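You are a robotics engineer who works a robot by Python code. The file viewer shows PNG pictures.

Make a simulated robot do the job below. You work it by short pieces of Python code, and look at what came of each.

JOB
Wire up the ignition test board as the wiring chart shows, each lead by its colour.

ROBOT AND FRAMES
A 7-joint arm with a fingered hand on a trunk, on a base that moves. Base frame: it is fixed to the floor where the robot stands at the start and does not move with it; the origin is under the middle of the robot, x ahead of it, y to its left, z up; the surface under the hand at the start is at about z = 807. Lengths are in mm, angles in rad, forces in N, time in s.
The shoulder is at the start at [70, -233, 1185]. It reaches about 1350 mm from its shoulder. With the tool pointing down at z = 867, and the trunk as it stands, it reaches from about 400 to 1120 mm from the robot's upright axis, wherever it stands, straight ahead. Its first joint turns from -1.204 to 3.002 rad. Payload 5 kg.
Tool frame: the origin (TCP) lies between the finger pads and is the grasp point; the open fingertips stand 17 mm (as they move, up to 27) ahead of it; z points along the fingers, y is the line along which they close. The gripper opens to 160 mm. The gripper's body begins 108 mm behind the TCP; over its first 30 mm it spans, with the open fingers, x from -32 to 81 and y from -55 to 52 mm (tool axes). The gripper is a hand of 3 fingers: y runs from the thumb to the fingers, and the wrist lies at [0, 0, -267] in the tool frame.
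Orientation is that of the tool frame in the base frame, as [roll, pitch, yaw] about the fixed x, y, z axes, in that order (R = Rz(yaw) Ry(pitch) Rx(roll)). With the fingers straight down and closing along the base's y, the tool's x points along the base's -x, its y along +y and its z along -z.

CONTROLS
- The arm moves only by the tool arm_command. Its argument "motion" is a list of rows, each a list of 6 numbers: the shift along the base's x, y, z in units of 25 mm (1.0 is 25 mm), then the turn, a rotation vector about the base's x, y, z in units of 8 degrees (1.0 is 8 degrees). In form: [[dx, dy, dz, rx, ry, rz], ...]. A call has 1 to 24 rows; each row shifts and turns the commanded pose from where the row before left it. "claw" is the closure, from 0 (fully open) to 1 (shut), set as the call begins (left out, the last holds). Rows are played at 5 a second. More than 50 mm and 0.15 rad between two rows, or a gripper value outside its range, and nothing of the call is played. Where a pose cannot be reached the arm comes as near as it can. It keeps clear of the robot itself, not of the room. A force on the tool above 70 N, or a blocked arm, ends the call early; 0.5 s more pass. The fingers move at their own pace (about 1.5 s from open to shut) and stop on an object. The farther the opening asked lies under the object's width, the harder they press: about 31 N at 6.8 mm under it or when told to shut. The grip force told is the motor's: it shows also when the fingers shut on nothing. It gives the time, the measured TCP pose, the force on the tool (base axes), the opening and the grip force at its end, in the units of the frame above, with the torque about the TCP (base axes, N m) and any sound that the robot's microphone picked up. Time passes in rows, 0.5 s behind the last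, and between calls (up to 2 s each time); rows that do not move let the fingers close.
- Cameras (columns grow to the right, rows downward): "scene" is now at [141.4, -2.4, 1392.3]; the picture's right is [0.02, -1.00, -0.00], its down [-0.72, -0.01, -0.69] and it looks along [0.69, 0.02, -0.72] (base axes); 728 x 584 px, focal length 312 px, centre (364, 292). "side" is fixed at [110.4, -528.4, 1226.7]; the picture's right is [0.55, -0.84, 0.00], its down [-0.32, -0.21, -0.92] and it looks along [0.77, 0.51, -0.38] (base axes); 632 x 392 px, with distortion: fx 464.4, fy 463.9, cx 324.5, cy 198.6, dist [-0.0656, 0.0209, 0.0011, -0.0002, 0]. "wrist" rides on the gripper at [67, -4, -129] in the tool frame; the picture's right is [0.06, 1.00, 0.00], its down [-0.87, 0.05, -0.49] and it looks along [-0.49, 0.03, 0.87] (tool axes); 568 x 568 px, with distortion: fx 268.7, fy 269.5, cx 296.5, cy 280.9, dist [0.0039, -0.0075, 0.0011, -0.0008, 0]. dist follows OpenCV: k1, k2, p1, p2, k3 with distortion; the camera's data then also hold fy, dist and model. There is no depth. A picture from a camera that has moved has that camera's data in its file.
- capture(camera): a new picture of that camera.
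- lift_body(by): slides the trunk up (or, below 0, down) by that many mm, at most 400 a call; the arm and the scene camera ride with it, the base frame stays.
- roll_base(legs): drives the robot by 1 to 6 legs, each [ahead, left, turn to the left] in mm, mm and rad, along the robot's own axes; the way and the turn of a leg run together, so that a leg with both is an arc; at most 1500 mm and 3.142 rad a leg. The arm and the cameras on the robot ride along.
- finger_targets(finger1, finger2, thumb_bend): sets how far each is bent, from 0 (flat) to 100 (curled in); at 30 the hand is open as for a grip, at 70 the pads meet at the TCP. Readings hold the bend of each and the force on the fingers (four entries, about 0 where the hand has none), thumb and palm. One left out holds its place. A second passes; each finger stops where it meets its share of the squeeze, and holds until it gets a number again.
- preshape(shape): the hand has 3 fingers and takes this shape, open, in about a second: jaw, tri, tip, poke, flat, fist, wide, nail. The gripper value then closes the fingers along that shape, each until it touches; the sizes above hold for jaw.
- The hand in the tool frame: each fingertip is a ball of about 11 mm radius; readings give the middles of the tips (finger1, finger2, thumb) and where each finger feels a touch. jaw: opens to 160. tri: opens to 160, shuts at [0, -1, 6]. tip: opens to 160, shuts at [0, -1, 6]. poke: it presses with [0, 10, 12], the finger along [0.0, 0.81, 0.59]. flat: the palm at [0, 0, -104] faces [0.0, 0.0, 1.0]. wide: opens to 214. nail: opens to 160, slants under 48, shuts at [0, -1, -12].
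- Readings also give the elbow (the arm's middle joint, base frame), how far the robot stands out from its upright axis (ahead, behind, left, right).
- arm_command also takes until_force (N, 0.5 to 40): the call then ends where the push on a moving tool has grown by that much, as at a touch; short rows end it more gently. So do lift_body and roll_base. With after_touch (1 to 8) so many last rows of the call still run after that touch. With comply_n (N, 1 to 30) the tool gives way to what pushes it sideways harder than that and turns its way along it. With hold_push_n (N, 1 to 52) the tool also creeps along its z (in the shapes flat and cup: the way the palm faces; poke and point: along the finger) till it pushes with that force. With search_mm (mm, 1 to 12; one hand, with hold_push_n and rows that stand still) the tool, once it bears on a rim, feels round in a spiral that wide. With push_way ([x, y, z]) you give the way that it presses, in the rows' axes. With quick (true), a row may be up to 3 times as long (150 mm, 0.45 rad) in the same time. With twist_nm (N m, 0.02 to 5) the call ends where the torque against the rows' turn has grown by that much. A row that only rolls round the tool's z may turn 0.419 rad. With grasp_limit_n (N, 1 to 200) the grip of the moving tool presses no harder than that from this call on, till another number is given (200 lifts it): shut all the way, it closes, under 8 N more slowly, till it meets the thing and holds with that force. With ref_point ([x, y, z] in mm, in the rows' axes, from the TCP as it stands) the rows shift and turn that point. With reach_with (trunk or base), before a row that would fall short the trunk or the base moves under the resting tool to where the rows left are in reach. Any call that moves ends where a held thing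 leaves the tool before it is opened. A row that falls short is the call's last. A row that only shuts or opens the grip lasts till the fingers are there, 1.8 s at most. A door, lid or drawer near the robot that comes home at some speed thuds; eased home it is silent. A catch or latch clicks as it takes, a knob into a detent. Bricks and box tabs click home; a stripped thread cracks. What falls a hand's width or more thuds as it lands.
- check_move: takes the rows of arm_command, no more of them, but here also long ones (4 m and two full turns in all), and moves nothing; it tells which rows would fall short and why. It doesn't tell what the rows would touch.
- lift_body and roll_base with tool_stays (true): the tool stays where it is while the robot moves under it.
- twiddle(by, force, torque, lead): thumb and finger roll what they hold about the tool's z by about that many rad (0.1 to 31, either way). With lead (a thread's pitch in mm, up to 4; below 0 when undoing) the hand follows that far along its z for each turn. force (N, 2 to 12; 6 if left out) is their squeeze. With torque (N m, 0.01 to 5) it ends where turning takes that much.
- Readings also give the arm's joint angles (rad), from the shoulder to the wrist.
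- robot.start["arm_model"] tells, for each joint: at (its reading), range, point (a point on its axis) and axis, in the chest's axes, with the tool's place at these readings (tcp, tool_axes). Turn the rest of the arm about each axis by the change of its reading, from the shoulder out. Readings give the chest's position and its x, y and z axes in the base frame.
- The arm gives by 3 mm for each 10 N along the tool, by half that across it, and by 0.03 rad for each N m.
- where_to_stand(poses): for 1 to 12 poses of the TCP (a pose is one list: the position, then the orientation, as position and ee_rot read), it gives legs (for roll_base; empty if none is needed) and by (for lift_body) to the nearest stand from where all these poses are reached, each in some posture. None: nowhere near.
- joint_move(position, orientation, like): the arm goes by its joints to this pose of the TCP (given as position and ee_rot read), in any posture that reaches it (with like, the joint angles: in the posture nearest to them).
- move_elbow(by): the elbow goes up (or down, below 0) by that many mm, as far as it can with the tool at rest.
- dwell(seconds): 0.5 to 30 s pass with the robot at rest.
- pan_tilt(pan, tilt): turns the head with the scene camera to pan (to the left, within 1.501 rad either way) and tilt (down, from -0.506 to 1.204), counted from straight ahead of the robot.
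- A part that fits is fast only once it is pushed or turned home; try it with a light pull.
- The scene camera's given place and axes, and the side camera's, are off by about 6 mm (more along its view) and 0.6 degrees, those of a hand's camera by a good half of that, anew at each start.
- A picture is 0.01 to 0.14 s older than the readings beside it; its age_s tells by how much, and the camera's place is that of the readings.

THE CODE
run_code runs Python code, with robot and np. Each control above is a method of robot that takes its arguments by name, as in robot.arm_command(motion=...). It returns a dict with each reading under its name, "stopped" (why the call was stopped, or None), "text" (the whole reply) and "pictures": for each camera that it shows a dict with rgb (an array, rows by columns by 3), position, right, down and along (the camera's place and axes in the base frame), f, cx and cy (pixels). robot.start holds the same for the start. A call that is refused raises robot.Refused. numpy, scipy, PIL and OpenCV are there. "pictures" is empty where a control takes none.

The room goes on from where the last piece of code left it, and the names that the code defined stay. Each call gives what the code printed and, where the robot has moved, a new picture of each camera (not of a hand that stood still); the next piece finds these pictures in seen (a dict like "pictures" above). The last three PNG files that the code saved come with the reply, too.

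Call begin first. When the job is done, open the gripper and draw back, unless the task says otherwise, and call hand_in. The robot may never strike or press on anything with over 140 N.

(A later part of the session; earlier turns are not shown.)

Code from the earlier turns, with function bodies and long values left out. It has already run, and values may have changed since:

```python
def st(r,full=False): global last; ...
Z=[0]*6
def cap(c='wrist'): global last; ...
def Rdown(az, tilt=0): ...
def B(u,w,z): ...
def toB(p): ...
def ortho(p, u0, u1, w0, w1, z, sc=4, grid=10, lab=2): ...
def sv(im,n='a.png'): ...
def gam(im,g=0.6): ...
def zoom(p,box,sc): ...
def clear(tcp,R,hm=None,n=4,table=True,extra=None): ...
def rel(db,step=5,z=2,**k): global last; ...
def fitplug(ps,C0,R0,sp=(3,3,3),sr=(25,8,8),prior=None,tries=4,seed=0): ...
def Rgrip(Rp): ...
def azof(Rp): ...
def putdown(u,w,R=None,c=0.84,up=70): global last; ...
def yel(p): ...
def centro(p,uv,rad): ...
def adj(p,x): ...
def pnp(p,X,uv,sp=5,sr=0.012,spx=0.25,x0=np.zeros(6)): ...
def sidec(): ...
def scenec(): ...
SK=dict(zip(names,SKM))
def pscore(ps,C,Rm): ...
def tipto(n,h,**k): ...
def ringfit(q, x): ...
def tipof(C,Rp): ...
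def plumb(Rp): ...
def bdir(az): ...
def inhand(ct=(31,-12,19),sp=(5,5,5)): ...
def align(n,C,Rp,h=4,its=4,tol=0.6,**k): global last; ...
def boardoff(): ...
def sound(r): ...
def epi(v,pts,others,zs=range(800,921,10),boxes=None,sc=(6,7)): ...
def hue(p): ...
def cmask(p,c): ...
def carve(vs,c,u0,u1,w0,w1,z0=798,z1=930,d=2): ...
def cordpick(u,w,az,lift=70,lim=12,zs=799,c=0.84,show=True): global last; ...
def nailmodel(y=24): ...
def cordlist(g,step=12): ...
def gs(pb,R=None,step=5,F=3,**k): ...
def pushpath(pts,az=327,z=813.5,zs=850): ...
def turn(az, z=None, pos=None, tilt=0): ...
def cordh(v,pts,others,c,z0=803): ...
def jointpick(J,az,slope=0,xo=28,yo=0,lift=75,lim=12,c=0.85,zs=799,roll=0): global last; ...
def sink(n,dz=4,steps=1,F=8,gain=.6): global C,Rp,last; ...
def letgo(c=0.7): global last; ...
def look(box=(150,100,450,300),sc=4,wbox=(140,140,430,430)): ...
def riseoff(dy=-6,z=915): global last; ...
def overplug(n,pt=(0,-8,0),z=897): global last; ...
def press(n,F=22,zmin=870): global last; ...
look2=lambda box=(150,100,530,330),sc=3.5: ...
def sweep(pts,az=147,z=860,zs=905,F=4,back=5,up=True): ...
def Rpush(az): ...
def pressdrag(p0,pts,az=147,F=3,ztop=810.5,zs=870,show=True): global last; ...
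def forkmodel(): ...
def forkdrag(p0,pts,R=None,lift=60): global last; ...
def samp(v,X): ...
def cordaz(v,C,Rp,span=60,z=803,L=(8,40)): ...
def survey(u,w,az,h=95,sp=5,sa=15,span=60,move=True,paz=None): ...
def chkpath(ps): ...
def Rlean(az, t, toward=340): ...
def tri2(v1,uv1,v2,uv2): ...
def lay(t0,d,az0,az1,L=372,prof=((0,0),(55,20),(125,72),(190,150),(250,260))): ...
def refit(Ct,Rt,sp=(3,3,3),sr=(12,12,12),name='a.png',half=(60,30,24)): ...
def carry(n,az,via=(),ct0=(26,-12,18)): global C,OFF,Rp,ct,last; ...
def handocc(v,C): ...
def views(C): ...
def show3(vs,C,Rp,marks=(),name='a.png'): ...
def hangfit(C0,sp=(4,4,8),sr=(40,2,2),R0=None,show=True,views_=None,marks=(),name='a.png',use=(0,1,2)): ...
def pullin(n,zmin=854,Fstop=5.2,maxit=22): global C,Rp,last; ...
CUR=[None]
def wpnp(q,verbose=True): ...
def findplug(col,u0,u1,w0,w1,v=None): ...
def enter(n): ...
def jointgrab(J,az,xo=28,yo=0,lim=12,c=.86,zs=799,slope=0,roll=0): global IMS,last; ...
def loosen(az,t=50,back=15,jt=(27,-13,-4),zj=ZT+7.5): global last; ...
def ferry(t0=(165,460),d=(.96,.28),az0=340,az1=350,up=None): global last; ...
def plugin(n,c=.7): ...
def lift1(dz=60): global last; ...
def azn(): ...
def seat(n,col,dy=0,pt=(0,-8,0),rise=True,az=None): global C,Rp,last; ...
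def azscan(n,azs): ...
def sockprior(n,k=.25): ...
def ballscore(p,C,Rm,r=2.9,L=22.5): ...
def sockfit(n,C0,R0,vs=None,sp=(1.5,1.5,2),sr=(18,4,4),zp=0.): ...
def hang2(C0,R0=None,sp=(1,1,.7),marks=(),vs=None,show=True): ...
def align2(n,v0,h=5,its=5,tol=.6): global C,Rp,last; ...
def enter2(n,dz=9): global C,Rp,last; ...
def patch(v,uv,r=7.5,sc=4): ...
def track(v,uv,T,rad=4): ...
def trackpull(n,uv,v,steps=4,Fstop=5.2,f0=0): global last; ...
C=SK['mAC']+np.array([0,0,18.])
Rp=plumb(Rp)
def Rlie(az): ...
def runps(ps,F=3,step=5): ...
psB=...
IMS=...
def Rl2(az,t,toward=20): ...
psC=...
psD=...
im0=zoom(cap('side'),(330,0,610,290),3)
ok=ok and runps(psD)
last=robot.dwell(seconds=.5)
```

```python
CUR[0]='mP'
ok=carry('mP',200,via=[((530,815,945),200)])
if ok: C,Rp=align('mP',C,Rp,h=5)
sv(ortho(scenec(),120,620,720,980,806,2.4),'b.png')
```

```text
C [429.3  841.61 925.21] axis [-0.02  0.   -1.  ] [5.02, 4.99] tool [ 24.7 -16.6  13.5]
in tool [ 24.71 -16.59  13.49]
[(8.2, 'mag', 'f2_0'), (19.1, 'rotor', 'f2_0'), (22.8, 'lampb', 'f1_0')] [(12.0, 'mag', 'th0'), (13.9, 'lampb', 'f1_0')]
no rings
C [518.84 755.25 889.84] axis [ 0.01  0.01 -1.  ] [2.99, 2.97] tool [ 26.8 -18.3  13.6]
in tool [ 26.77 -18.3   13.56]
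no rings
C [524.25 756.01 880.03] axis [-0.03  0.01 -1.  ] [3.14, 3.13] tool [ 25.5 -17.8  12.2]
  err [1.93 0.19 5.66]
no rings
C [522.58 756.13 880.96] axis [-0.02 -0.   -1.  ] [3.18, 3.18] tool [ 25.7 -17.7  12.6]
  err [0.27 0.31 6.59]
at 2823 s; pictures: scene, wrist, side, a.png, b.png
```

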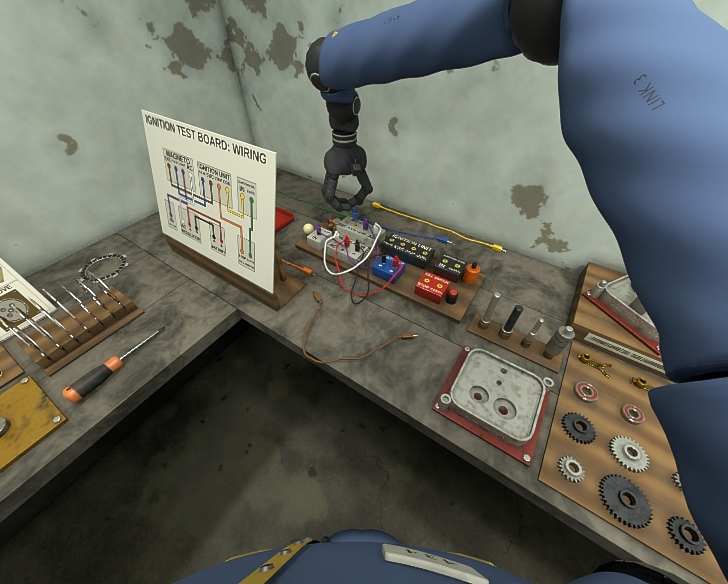

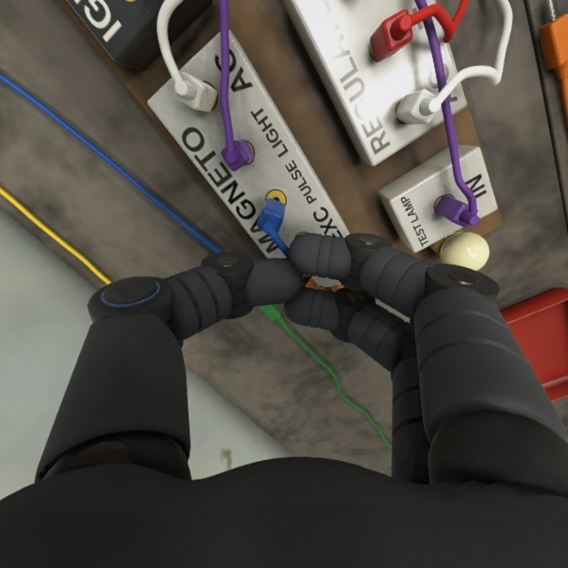

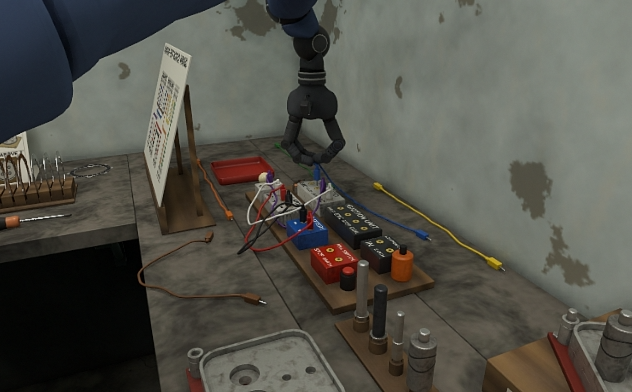

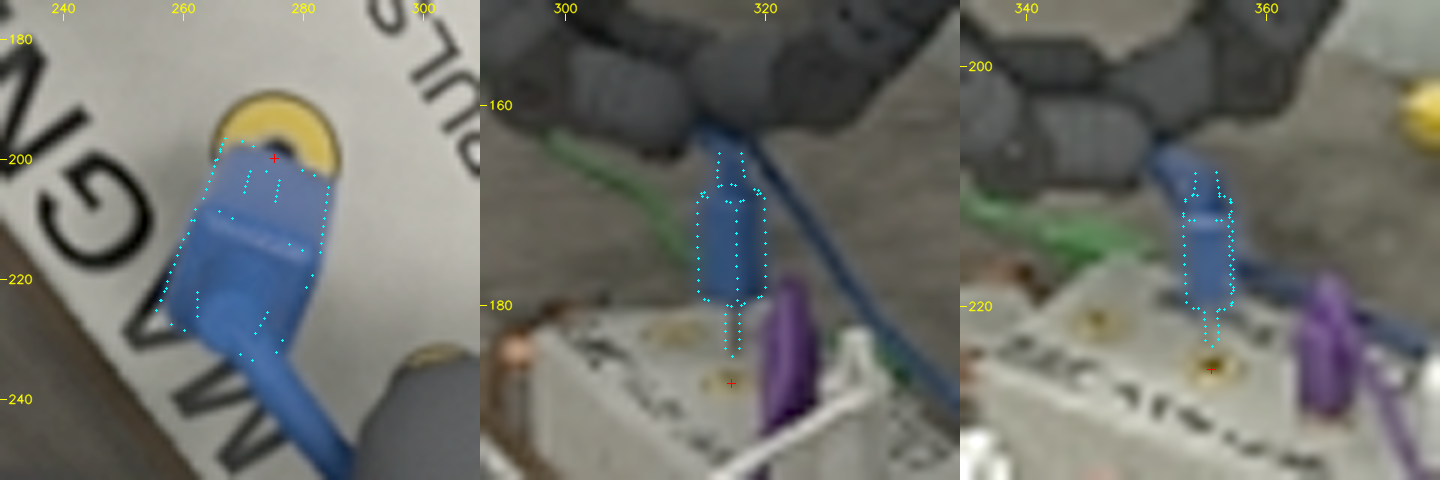

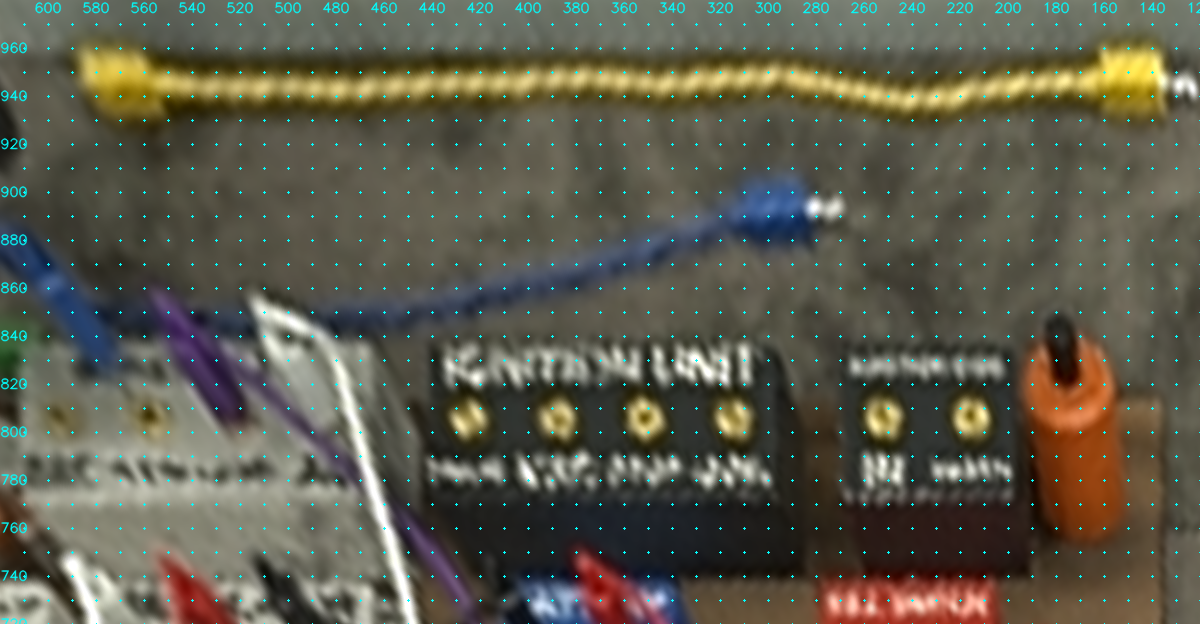

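```python
ok=plugin('mP',.75);print(ok)
```

```text
TCP [553.8 756.8 888.8] F [0.22 0.34 0.1 ] None
no rings
C [522.63 756.39 875.57] axis [-0.02  0.01 -1.  ] [3.4, 3.4] tool [ 25.1 -18.4  13.3]
   top err [0.71 0.38] tip err [-0.15  0.79  1.2 ]
TCP [552.9  757.62 885.5 ] F [ 1.26 -0.82 -0.2 ] None
no rings
C [521.68 756.28 873.81] axis [ 0.  0. -1.] [3.63, 3.63] tool [ 25.7 -17.7  11.8]
   top err [-0.74  0.42] tip err [-0.51  0.51 -0.56]
TCP [554.3  756.84 881.5 ] F [-0.21 -1.06  0.7 ] None
no rings
C [523.   755.8  873.47] axis [-0.02  0.01 -1.  ] [3.63, 3.63] tool [ 25.6 -17.9   8.2]
   top err [ 1.23 -0.25] tip err [ 0.05  0.25 -0.89]
entered True
no rings
z 878.8 F [0.1 0.2 0. ] top [-0.1 -0.2] tip [ 0.1  0.  -1.3] 4.06 
no rings
z 875.1 F [-0.1 -0.2  0.1] top [ 2.  -1.8] tip [ 0.2  0.2 -2.1] 3.98 
no rings
z 871.1 F [ 0.1 -0.4  0.4] top [-0.2 -0.5] tip [-0.1  0.2 -1.9] 3.98 
no rings
z 868.4 F [ 0.2 -0.2  1.2] top [ 2.4 -1.4] tip [ 0.   0.3 -2.3] 4.08 
no rings
z 866.7 F [-0.   0.1  1.9] top [ 1.8 -0.8] tip [ 0.2  0.2 -2.1] 4.27 
no rings
z 863.7 F [0.6 0.5 3.4] top [ 0.4 -1.7] tip [-0.1  0.  -3.2] 4.12 
no rings
z 861.8 F [ 0.7 -0.4  2.7] top [-0.2  0. ] tip [ 0.2  0.  -6.3] 3.97 
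no rings
z 860.9 F [ 0.8 -0.1  3.9] top [ 0.4 -0.4] tip [ 0.5 -0.1 -7.3] 3.93 
no rings
z 858.1 F [ 1.  -0.3  6.2] top [0.3 0. ] tip [ 0.3 -0.2 -7.9] 4.01 
t 2843.5 pos [933.7, 44.5, 860.4] rot [-3.14, -0.006, -2.79] F [0.0, -0.2, 2.9] T [-0.02, 0.01, 0.0] w 0.2 gf 20.1 stop None
t 2845.9 pos [933.3, 43.2, 859.4] rot [3.141, -0.006, -2.79] F [0.0, -0.4, 0.7] T [0.01, -0.01, -0.06] w 40.0 gf 0.2 stop None
[[15.0, 31.1, -12.0], [-15.4, 29.6, -12.0], [0.4, -31.6, -13.3]] [0.0, 0.0, 0.0, 0.0, 0.1, 0.1]
True
at 2846 s; pictures: scene, wrist, side, a.png, b.png
```

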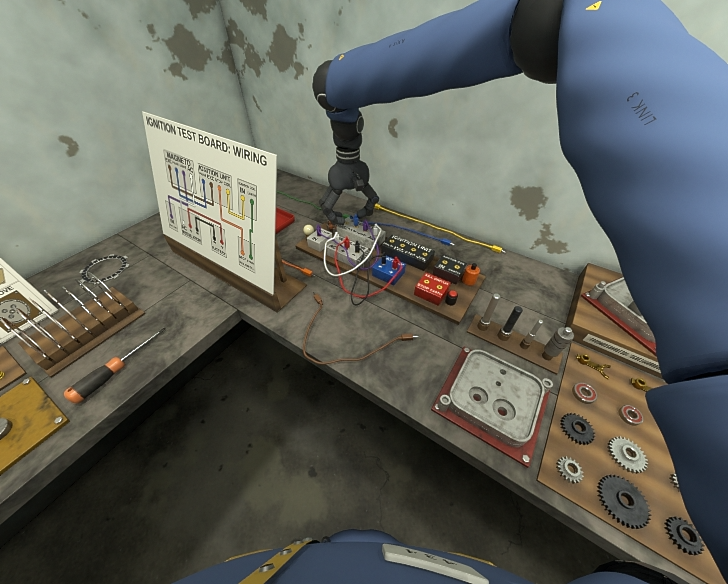

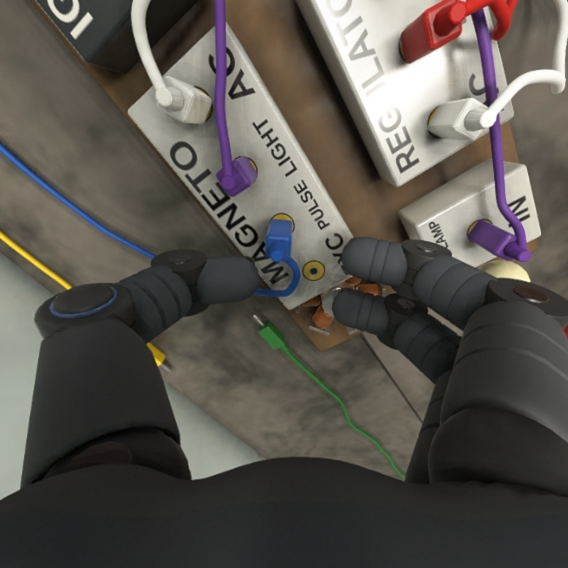

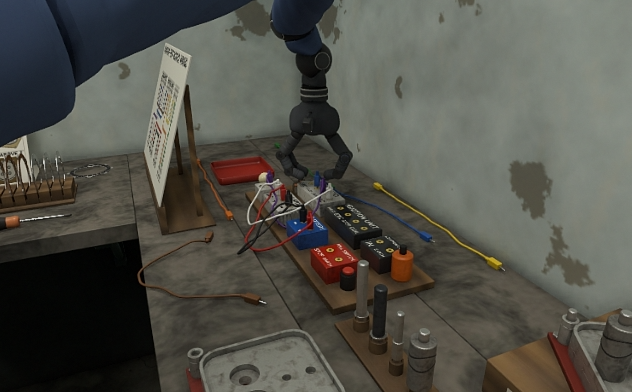

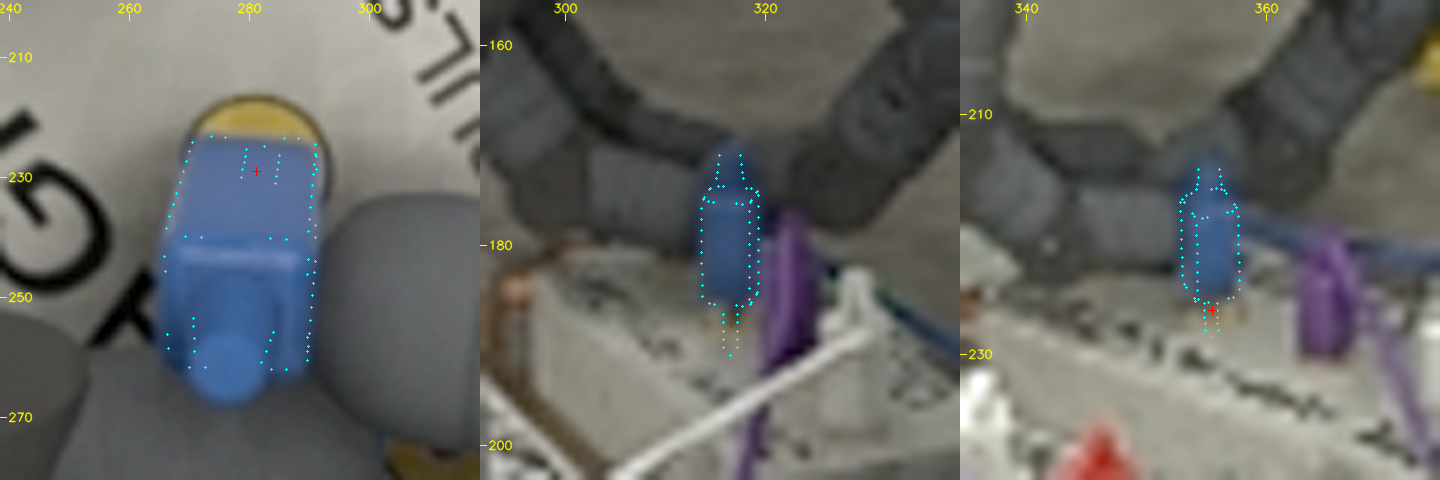

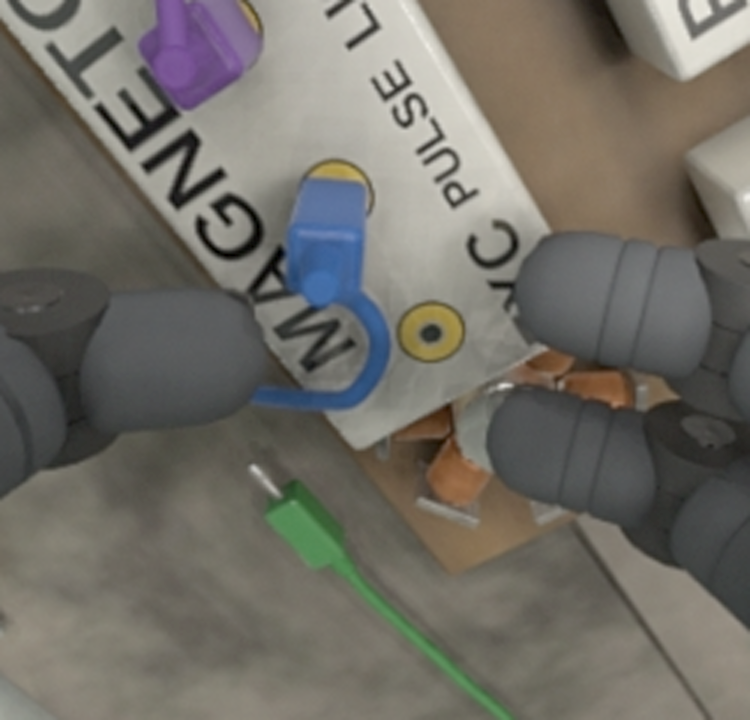

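```python
seat('mP','blue')
```

```text
t 2849.7 pos [933.3, 43.2, 914.3] rot [3.139, -0.006, -2.791] F [0.7, -0.2, -0.4] T [-0.02, -0.01, 0.0] w 40.0 gf 0.0 stop None
before [522.35 755.92 865.94] [ 0.01 -0.01 -1.  ] [3.93, 3.93]
press az 200.08747937898724 9
off [0.06 1.14 0.  ]
err [ 0.52 -1.8  -0.7 ]
  z 888.9 [ 0.11 -0.19  0.  ]  
  z 886.6 [ 0.11  0.17 -0.5 ]  
  z 884.7 [-0.08 -0.31 -0.6 ]  
  z 882.8 [-0.05 -0.08  3.2 ]  
  z 882.8 [-0.08 -0.67  7.3 ]  
  z 881.0 [-0.88 -0.26 10.5 ]  
  z 877.3 [-2.1  -0.66 10.1 ]  
  z 876.4 [-1.63 -0.49 10.8 ]  
  z 876.1 [-2.82 -0.67 13.6 ]  
  z 875.8 [-4.74 -0.14 17.9 ]  
  z 875.1 [-4.28  1.12 22.2 ]  
after [522.74 755.58 859.71] [-0.01  0.   -1.  ] [3.84, 3.84]
{'mL': 'purple', 'lIN': 'purple', 'r+': 'red', 'b+': 'red', 'r-': 'black', 'b-': 'black', 'rAC': 'white', 'mAC': 'white', 'mP': 'blue'}
at 2874 s; pictures: scene, wrist, side, c.png
```

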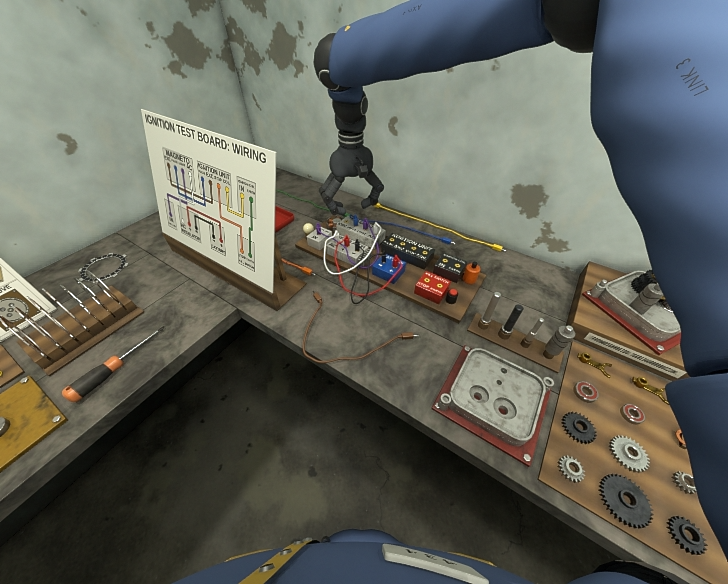

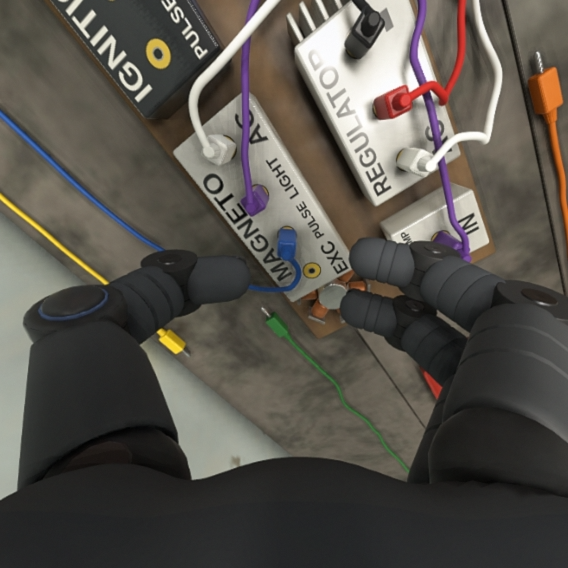

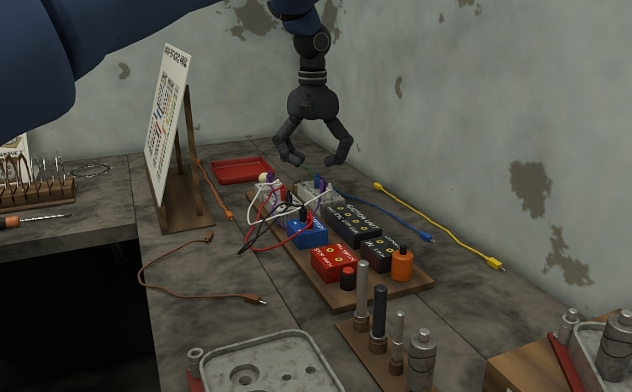

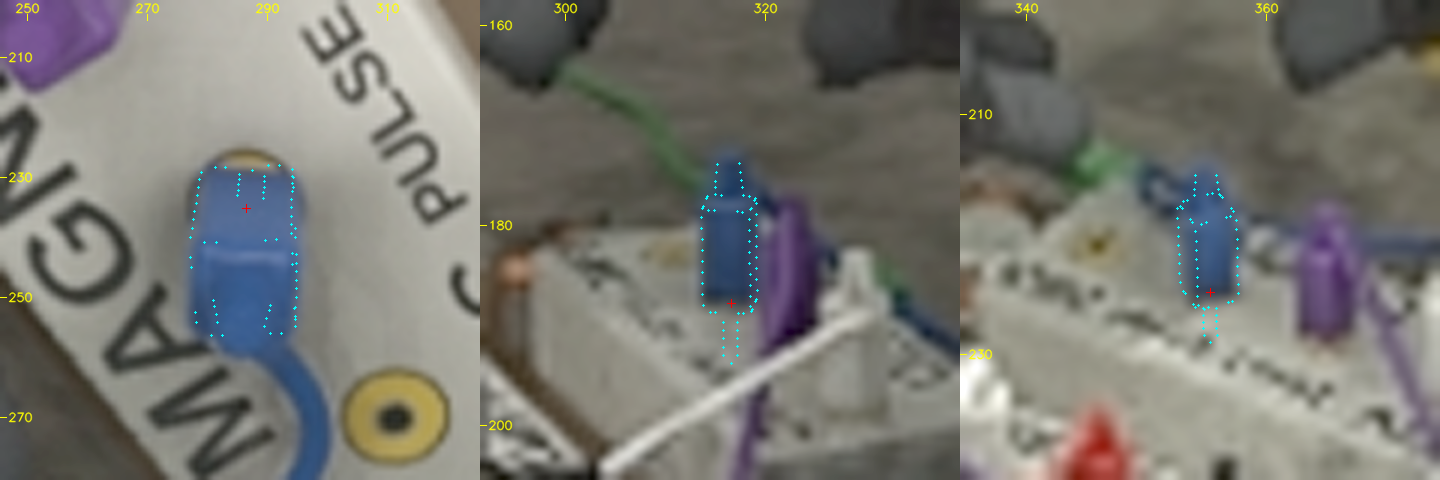

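```python
rel((0,0,30),step=8);last=robot.arm_command(motion=[Z]*4,claw=.86)
gs((400,850,945),Rdown(225),step=12,F=3);gs((325,868,900),Rdown(243),step=10,F=3)
J,a=survey(285,888,237,sp=8,sa=20,move=False)
for az in (a-5,a,a+5):
  for yo in (0,-4):
    R=Rdown(az);p=B(J[0],J[1],804)-R@np.array([28,yo,-5.]);print(round(az),yo,toB(p),clear(p+[0,0,2],R,nailmodel(20),table=False,n=2))
azscan('uP',[85,95,105,120,135])
```

```text
C [285.46 888.85 805.57] az 240.5 pitch 0.8 roll 0.7 tip [259.01 890.46 805.21] [5.26, 5.26, 5.26]
J [307.92 887.49 805.87] cord az 237.0 score 67
232 0 [335.85 890.01 799.  ] [(-5.2, 'wall', 'th1'), (26.1, 'base', 'f1_1')]
232 -4 [336.2  886.02 799.  ] [(-1.2, 'wall', 'th1'), (22.5, 'base', 'f1_1')]
237 0 [335.95 887.57 799.  ] [(-3.0, 'wall', 'th1'), (24.9, 'base', 'f2_1')]
237 -4 [335.95 883.57 799.  ] [(1.0, 'wall', 'th1'), (21.2, 'base', 'f2_1')]
242 0 [335.85 885.13 799.  ] [(-0.3, 'wall', 'th1'), (21.6, 'base', 'f2_1')]
242 -4 [335.5  881.14 799.  ] [(3.7, 'wall', 'th1'), (18.0, 'base', 'f2_1')]
85 [(33.0, 'plug_mAC', 'f1_0'), (42.6, 'plug_b-', 'th1')] [(34.4, 'plug_b-', 'th1')]
95 [(27.3, 'plug_mAC', 'f1_0'), (50.0, 'plug_b-', 'th1')] [(30.0, 'plug_mAC', 'f1_0')]
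105 [(20.4, 'plug_mAC', 'f1_0'), (44.4, 'plug_mL', 'f1_1')] [(22.2, 'plug_mAC', 'f1_0')]
120 [(8.3, 'plug_mAC', 'f1_1'), (30.7, 'plug_mL', 'f1_1')] [(9.9, 'plug_mAC', 'f1_0')]
135 [(-4.4, 'plug_mAC', 'f1_1'), (19.5, 'plug_mL', 'f1_1')] [(-3.8, 'plug_mAC', 'f1_0')]
at 2889 s; pictures: scene, wrist, side, a.png
```

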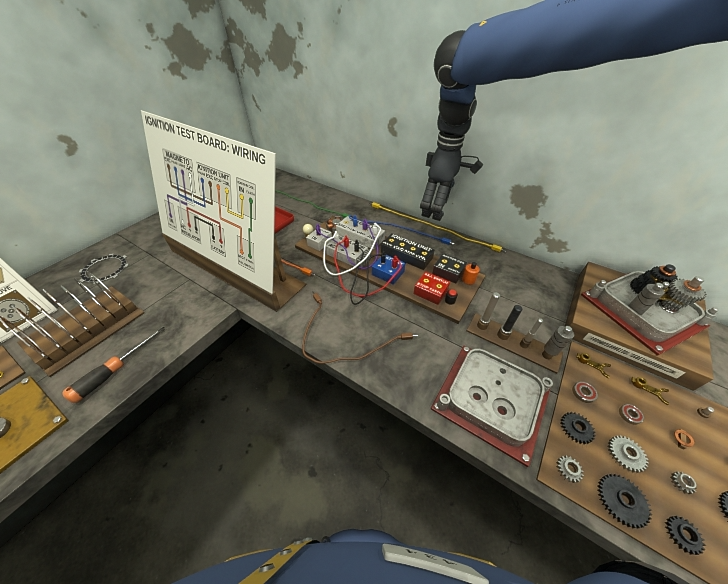

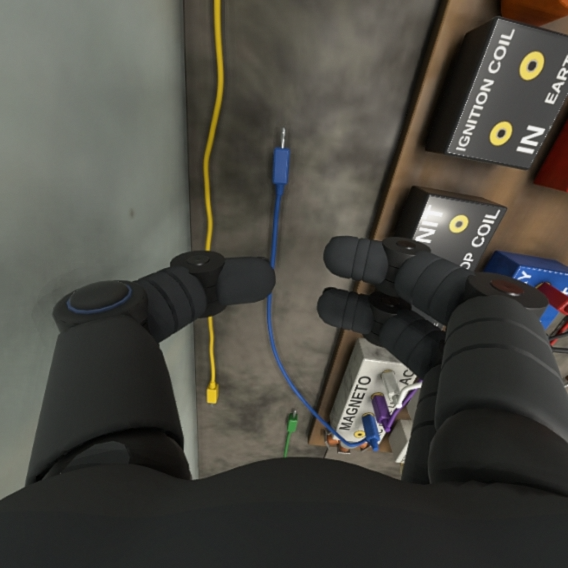

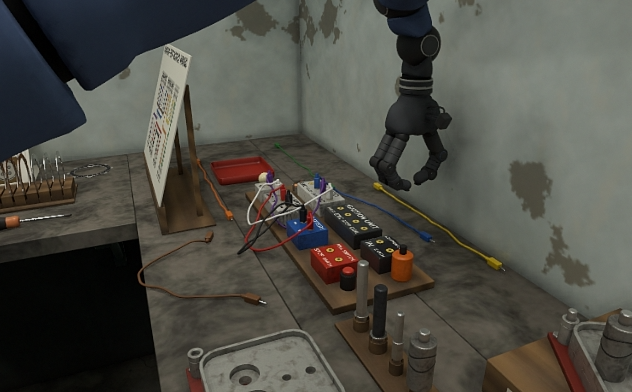

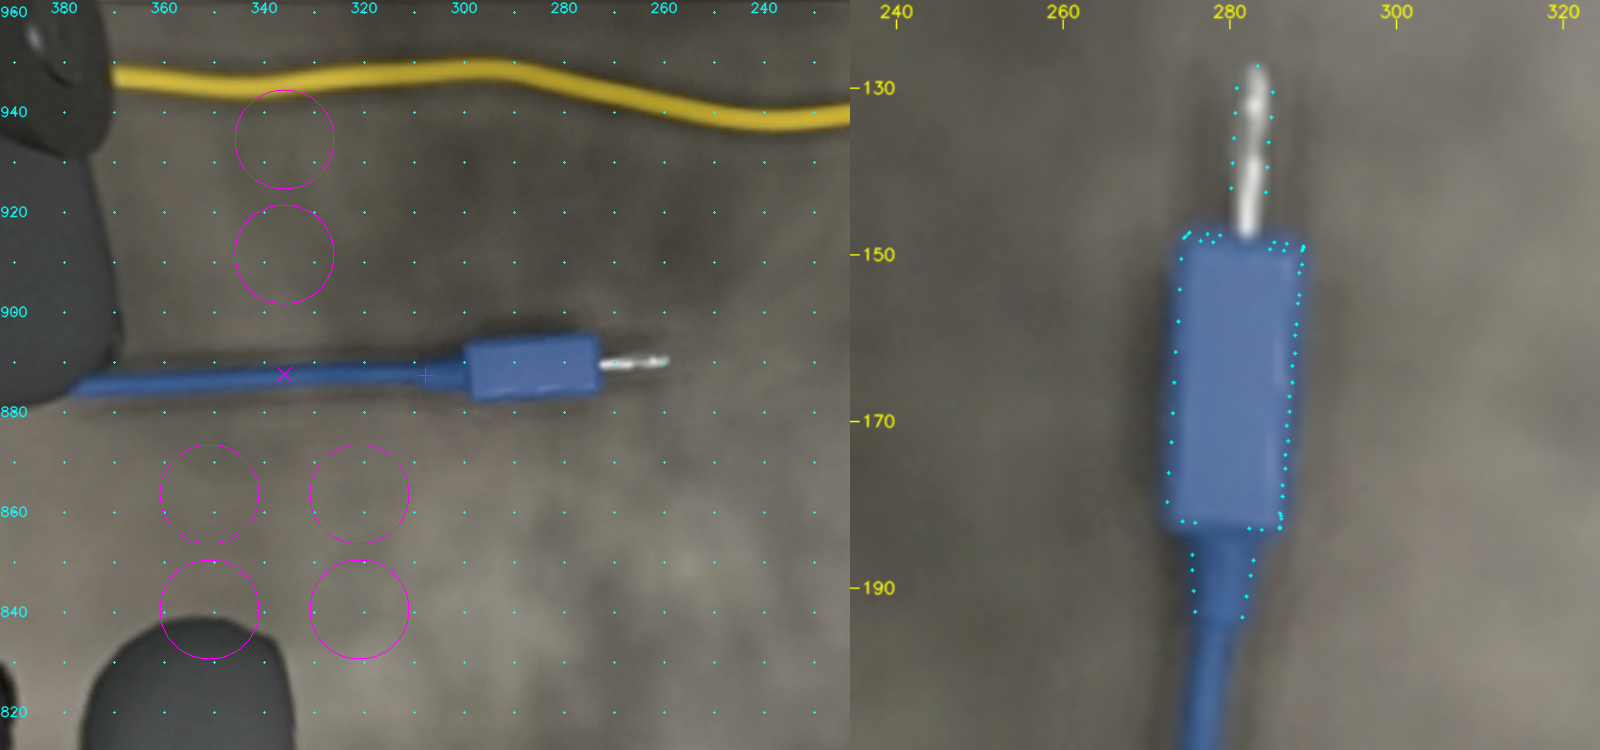

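```python
last=robot.arm_command(motion=[Z]*3,claw=.89)
gs((335,878,846),Rdown(243),step=5,F=2.5)
z=jointgrab(J,243,yo=-4,c=.89);print(z);st(last)
if z<800.6 and not last['stopped']:
    rel((0,-3,8),step=4);rel((5,-15,50),step=5,until_force=3);last=robot.arm_command(motion=[Z]*4,claw=1.0,grasp_limit_n=20);st(last)
    IMS.append(gam(zoom(cap(),(222,150,372,320),3),.7));sv(np.hstack(IMS[-3:]),'b.png')
```

```text
[(4.4, 'wall', 'th1'), (17.6, 'base', 'f2_1'), (20.5, 'unit', 'f2_1')]
t 2902.0 pos [921.7, -198.9, 798.0] rot [3.142, 0.002, -2.046] F [0.1, 1.2, -0.4] T [-0.03, -0.02, 0.01] w 17.9 gf 0.2 stop stopped in row 17: the force on the tool changed by as much as was asked; the commanded pose now lies on the row's line, as far along as the tool got
[0.1, 0.1, 0.0, 0.0, 2.5, 0.1] [[15.2, 5.2, -10.6], [-15.6, 5.7, -11.0], [0.3, -9.9, -13.5]]
798.0
t 2904.3 pos [922.2, -198.7, 798.5] rot [-3.14, 0.002, -2.046] F [1.3, -0.9, 2.6] T [0.0, -0.02, 0.04] w 0.0 gf 11.9 stop None
t 2909.2 pos [908.4, -185.3, 855.1] rot [3.134, 0.001, -2.037] F [-0.1, 1.1, -0.3] T [-0.01, 0.02, -0.03] w 0.0 gf 19.9 stop None
at 2909 s; pictures: scene, wrist, side, b.png
```

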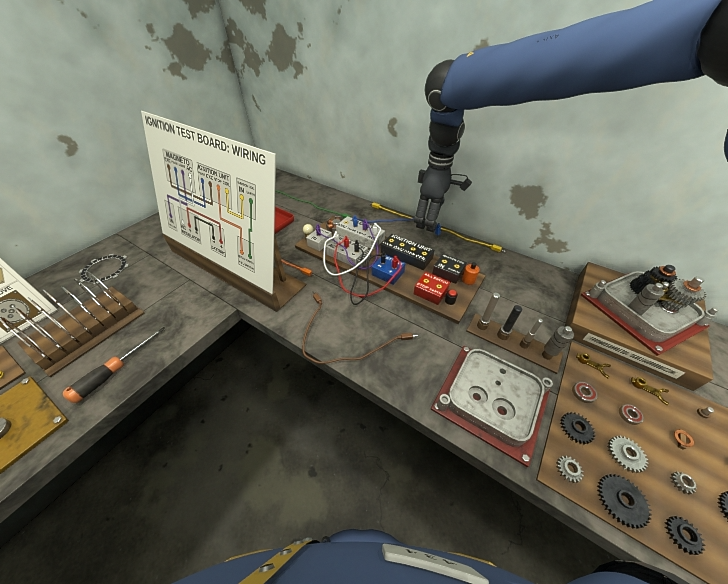

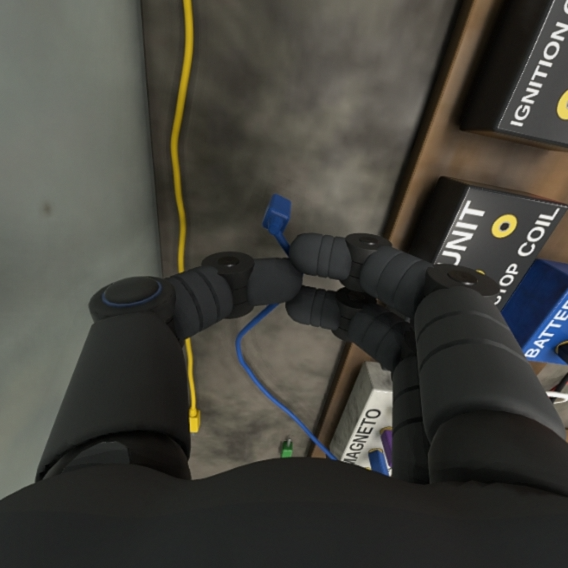

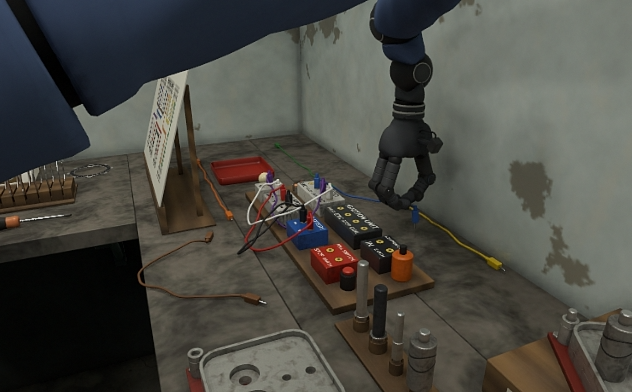

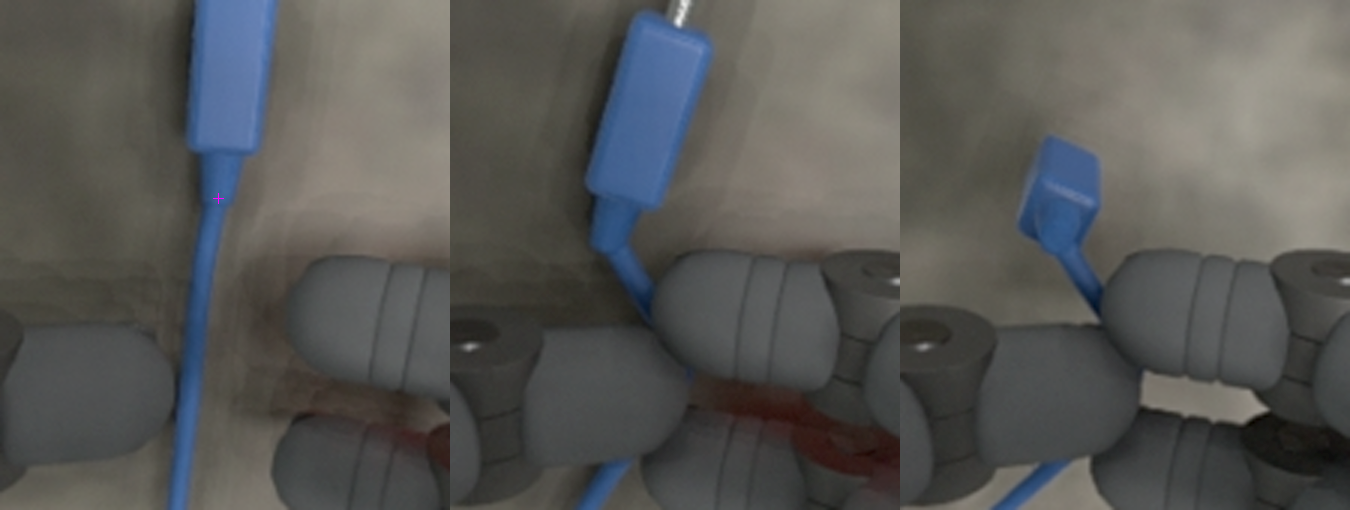

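```python
CUR[0]='uP'
gs((350,855,900),Rdown(237),step=5,F=3);last=robot.dwell(seconds=1)
ok=carry('uP',110,via=[((365,845,940),225),((385,815,945),165)])
if ok: C,Rp=align('uP',C,Rp,h=5)
```

```text
C [324.79 868.86 889.02] axis [ 0.03 -0.02 -1.  ] [3.39, 3.33] tool [ 25.7 -13.2  12.3]
in tool [ 25.7  -13.22  12.34]
[(8.6, 'mag', 'f1_0'), (9.0, 'unit', 'f1_0'), (17.4, 'plug_mAC', 'f1_0')] [(12.5, 'unit', 'th0'), (13.0, 'mag', 'f1_0')]
C [397.08 758.58 889.05] axis [ 0.01 -0.01 -1.  ] [3.8, 3.8] tool [ 23.9 -14.2  13.3]
in tool [ 23.87 -14.18  13.34]
C [399.83 756.24 881.46] axis [ 0.01 -0.03 -1.  ] [3.31, 3.31] tool [ 22.8 -14.9  12. ]
  err [ 0.39 -0.2   7.44]
at 2938 s; pictures: scene, wrist, side, a.png
```

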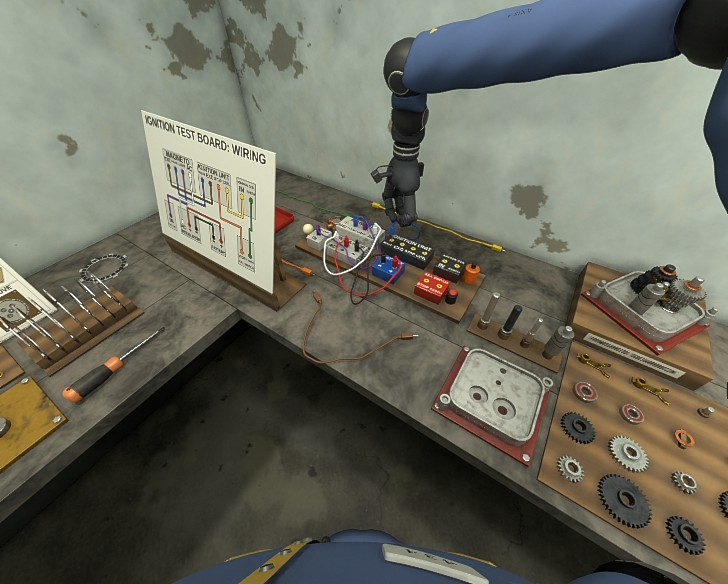

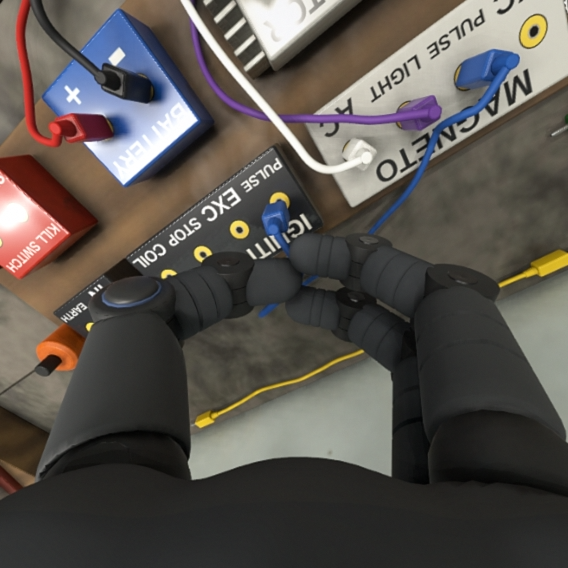

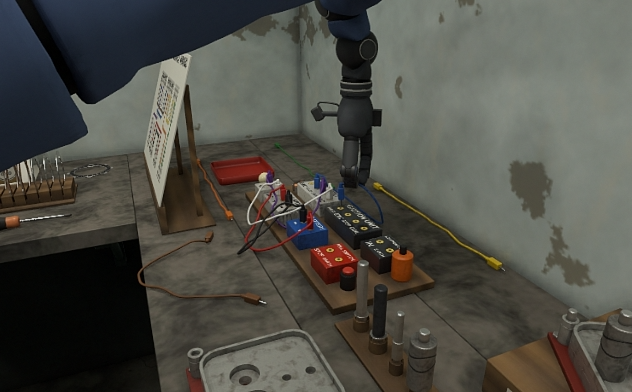

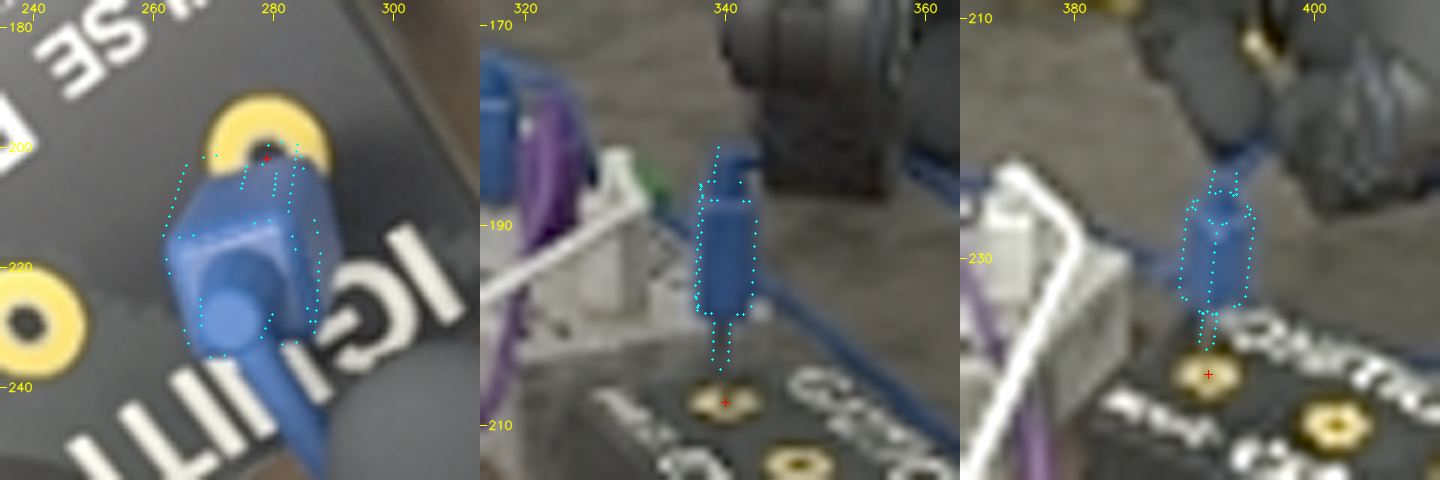

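```python
last=robot.dwell(seconds=1.5)
vs=views(C)
C1,Rp1,scs=fitplug(vs,C,plumb(Rp),sp=(1.5,1.5,2),sr=(15,5,5),tries=4,prior=lambda C,Rm:-.15*ballscore(vs[0],C,Rm))
print(toB(C1),toB(Rp1[:,0]),scs,'tip',toB(C1+Rp1[:,0]*26.5-SK['uP']),'top',toB(C1-Rp1[:,0]*22.5-SK['uP']));show3(vs,C1,Rp1,[SK['uP']])
```

```text
[399.62 756.28 879.8 ] [ 0.01  0.02 -1.  ] [4.41, 4.41, 4.41, 4.41] tip [0.47 0.28 5.79] top [-0.06 -0.51 54.78]
at 2941 s; pictures: scene, wrist, side, a.png
```

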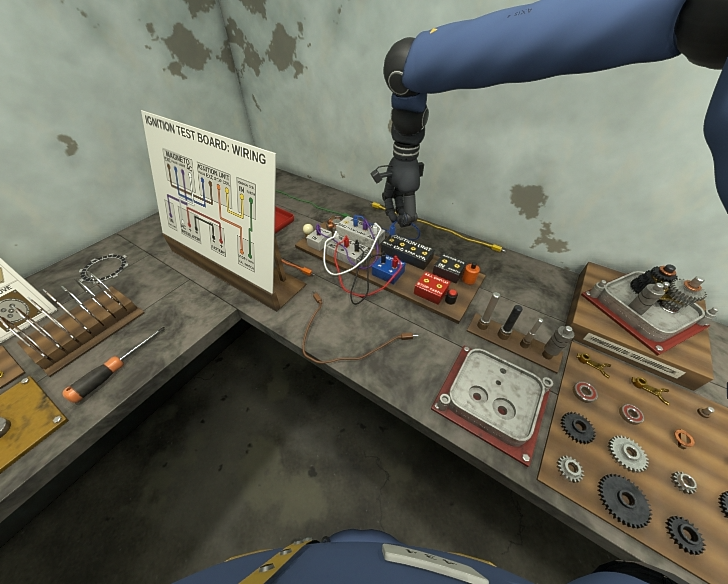

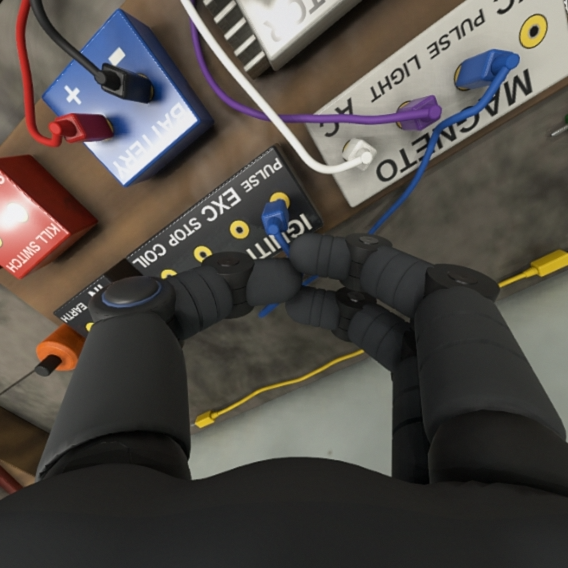

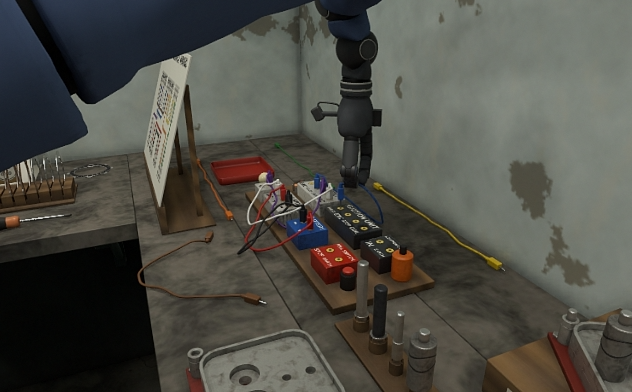

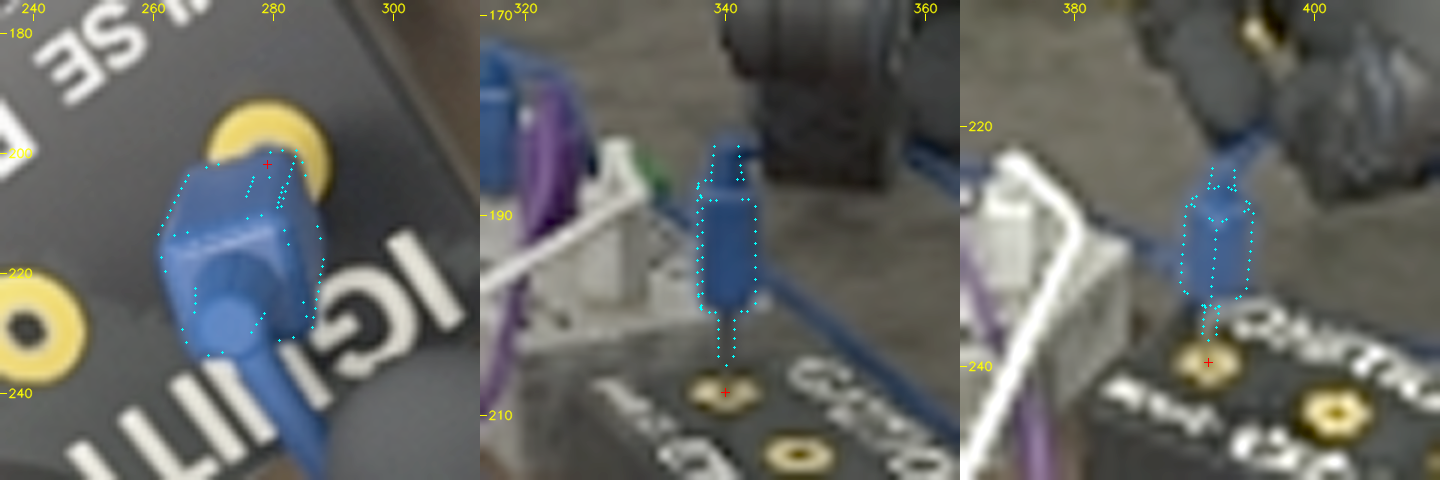

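```python
C,Rp=C1,Rp1
ok=plugin('uP',.75);print(ok)
```

```text
TCP [395.78 785.09 888.3 ] F [-0.61  0.16 -0.5 ] None
C [398.81 757.84 875.19] axis [ 0.03  0.02 -1.  ] [3.9, 3.9] tool [ 23.6 -13.9  13.1]
   top err [-1.29  0.9 ] tip err [0.14 2.01 1.2 ]
TCP [396.8  783.35 884.9 ] F [-0.22  0.03 -0.4 ] None
C [399.56 756.93 871.21] axis [ 0.01  0.01 -1.  ] [3.89, 3.89] tool [ 22.8 -13.6  13.7]
   top err [-0.19  0.38] tip err [ 0.49  0.65 -2.8 ]
TCP [396.34 782.1  881.1 ] F [-0.91 -0.12  0.5 ] None
C [399.3  757.   869.95] axis [ 0.02 -0.   -1.  ] [3.85, 3.85] tool [ 21.9 -12.7  11.1]
   top err [-0.55  0.64] tip err [ 0.35  0.48 -4.06]
entered True
z 878.6 F [-0.   0.1  0.6] top [1.2 0.7] tip [-0.1  0.4 -4.2] 4.55 
z 874.8 F [-0.1 -0.1  1. ] top [0.1 0.9] tip [-0.1  0.5 -4. ] 4.65 
z 871.6 F [-0.2  0.8  1.1] top [-1.8  2.3] tip [-0.1  0.4 -3.8] 4.86 
z 868.4 F [-0.1  0.2  2.1] top [1.5 1.8] tip [-0.2  0.4 -4.5] 4.73 
no rings
z 866.4 F [-0.2  0.4  3.5] top [ 2.2 -0.3] tip [-0.4  0.3 -4.3] 4.64 
no rings
z 864.5 F [0.2 0.4 2.8] top [ 0.2 -1.6] tip [-0.1  0.4 -6.2] 4.49 
no rings
z 863.3 F [-0.1  0.5  4.9] top [-0.5 -1.1] tip [-0.7  0.4 -6.1] 4.23 
z 860.5 F [-0.3  0.7  6.8] top [ 1.7 -0.6] tip [-0.5  0.1 -8.2] 4.03 
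t 2955.6 pos [867.2, -88.9, 862.4] rot [-3.14, -0.002, 1.922] F [1.2, 0.5, 0.9] T [-0.01, 0.02, 0.01] w 0.0 gf 9.1 stop None
t 2957.8 pos [867.2, -89.0, 862.2] rot [3.141, 0.0, 1.922] F [-0.8, -1.0, -0.7] T [0.02, -0.04, 0.03] w 39.2 gf 0.1 stop None
[[15.8, 30.3, -12.5], [-14.9, 30.5, -11.6], [-0.2, -31.7, -13.1]] [0.0, 0.0, 0.1, 0.0, 0.0, 0.0]
True
at 2958 s; pictures: scene, wrist, side, a.png, b.png
```

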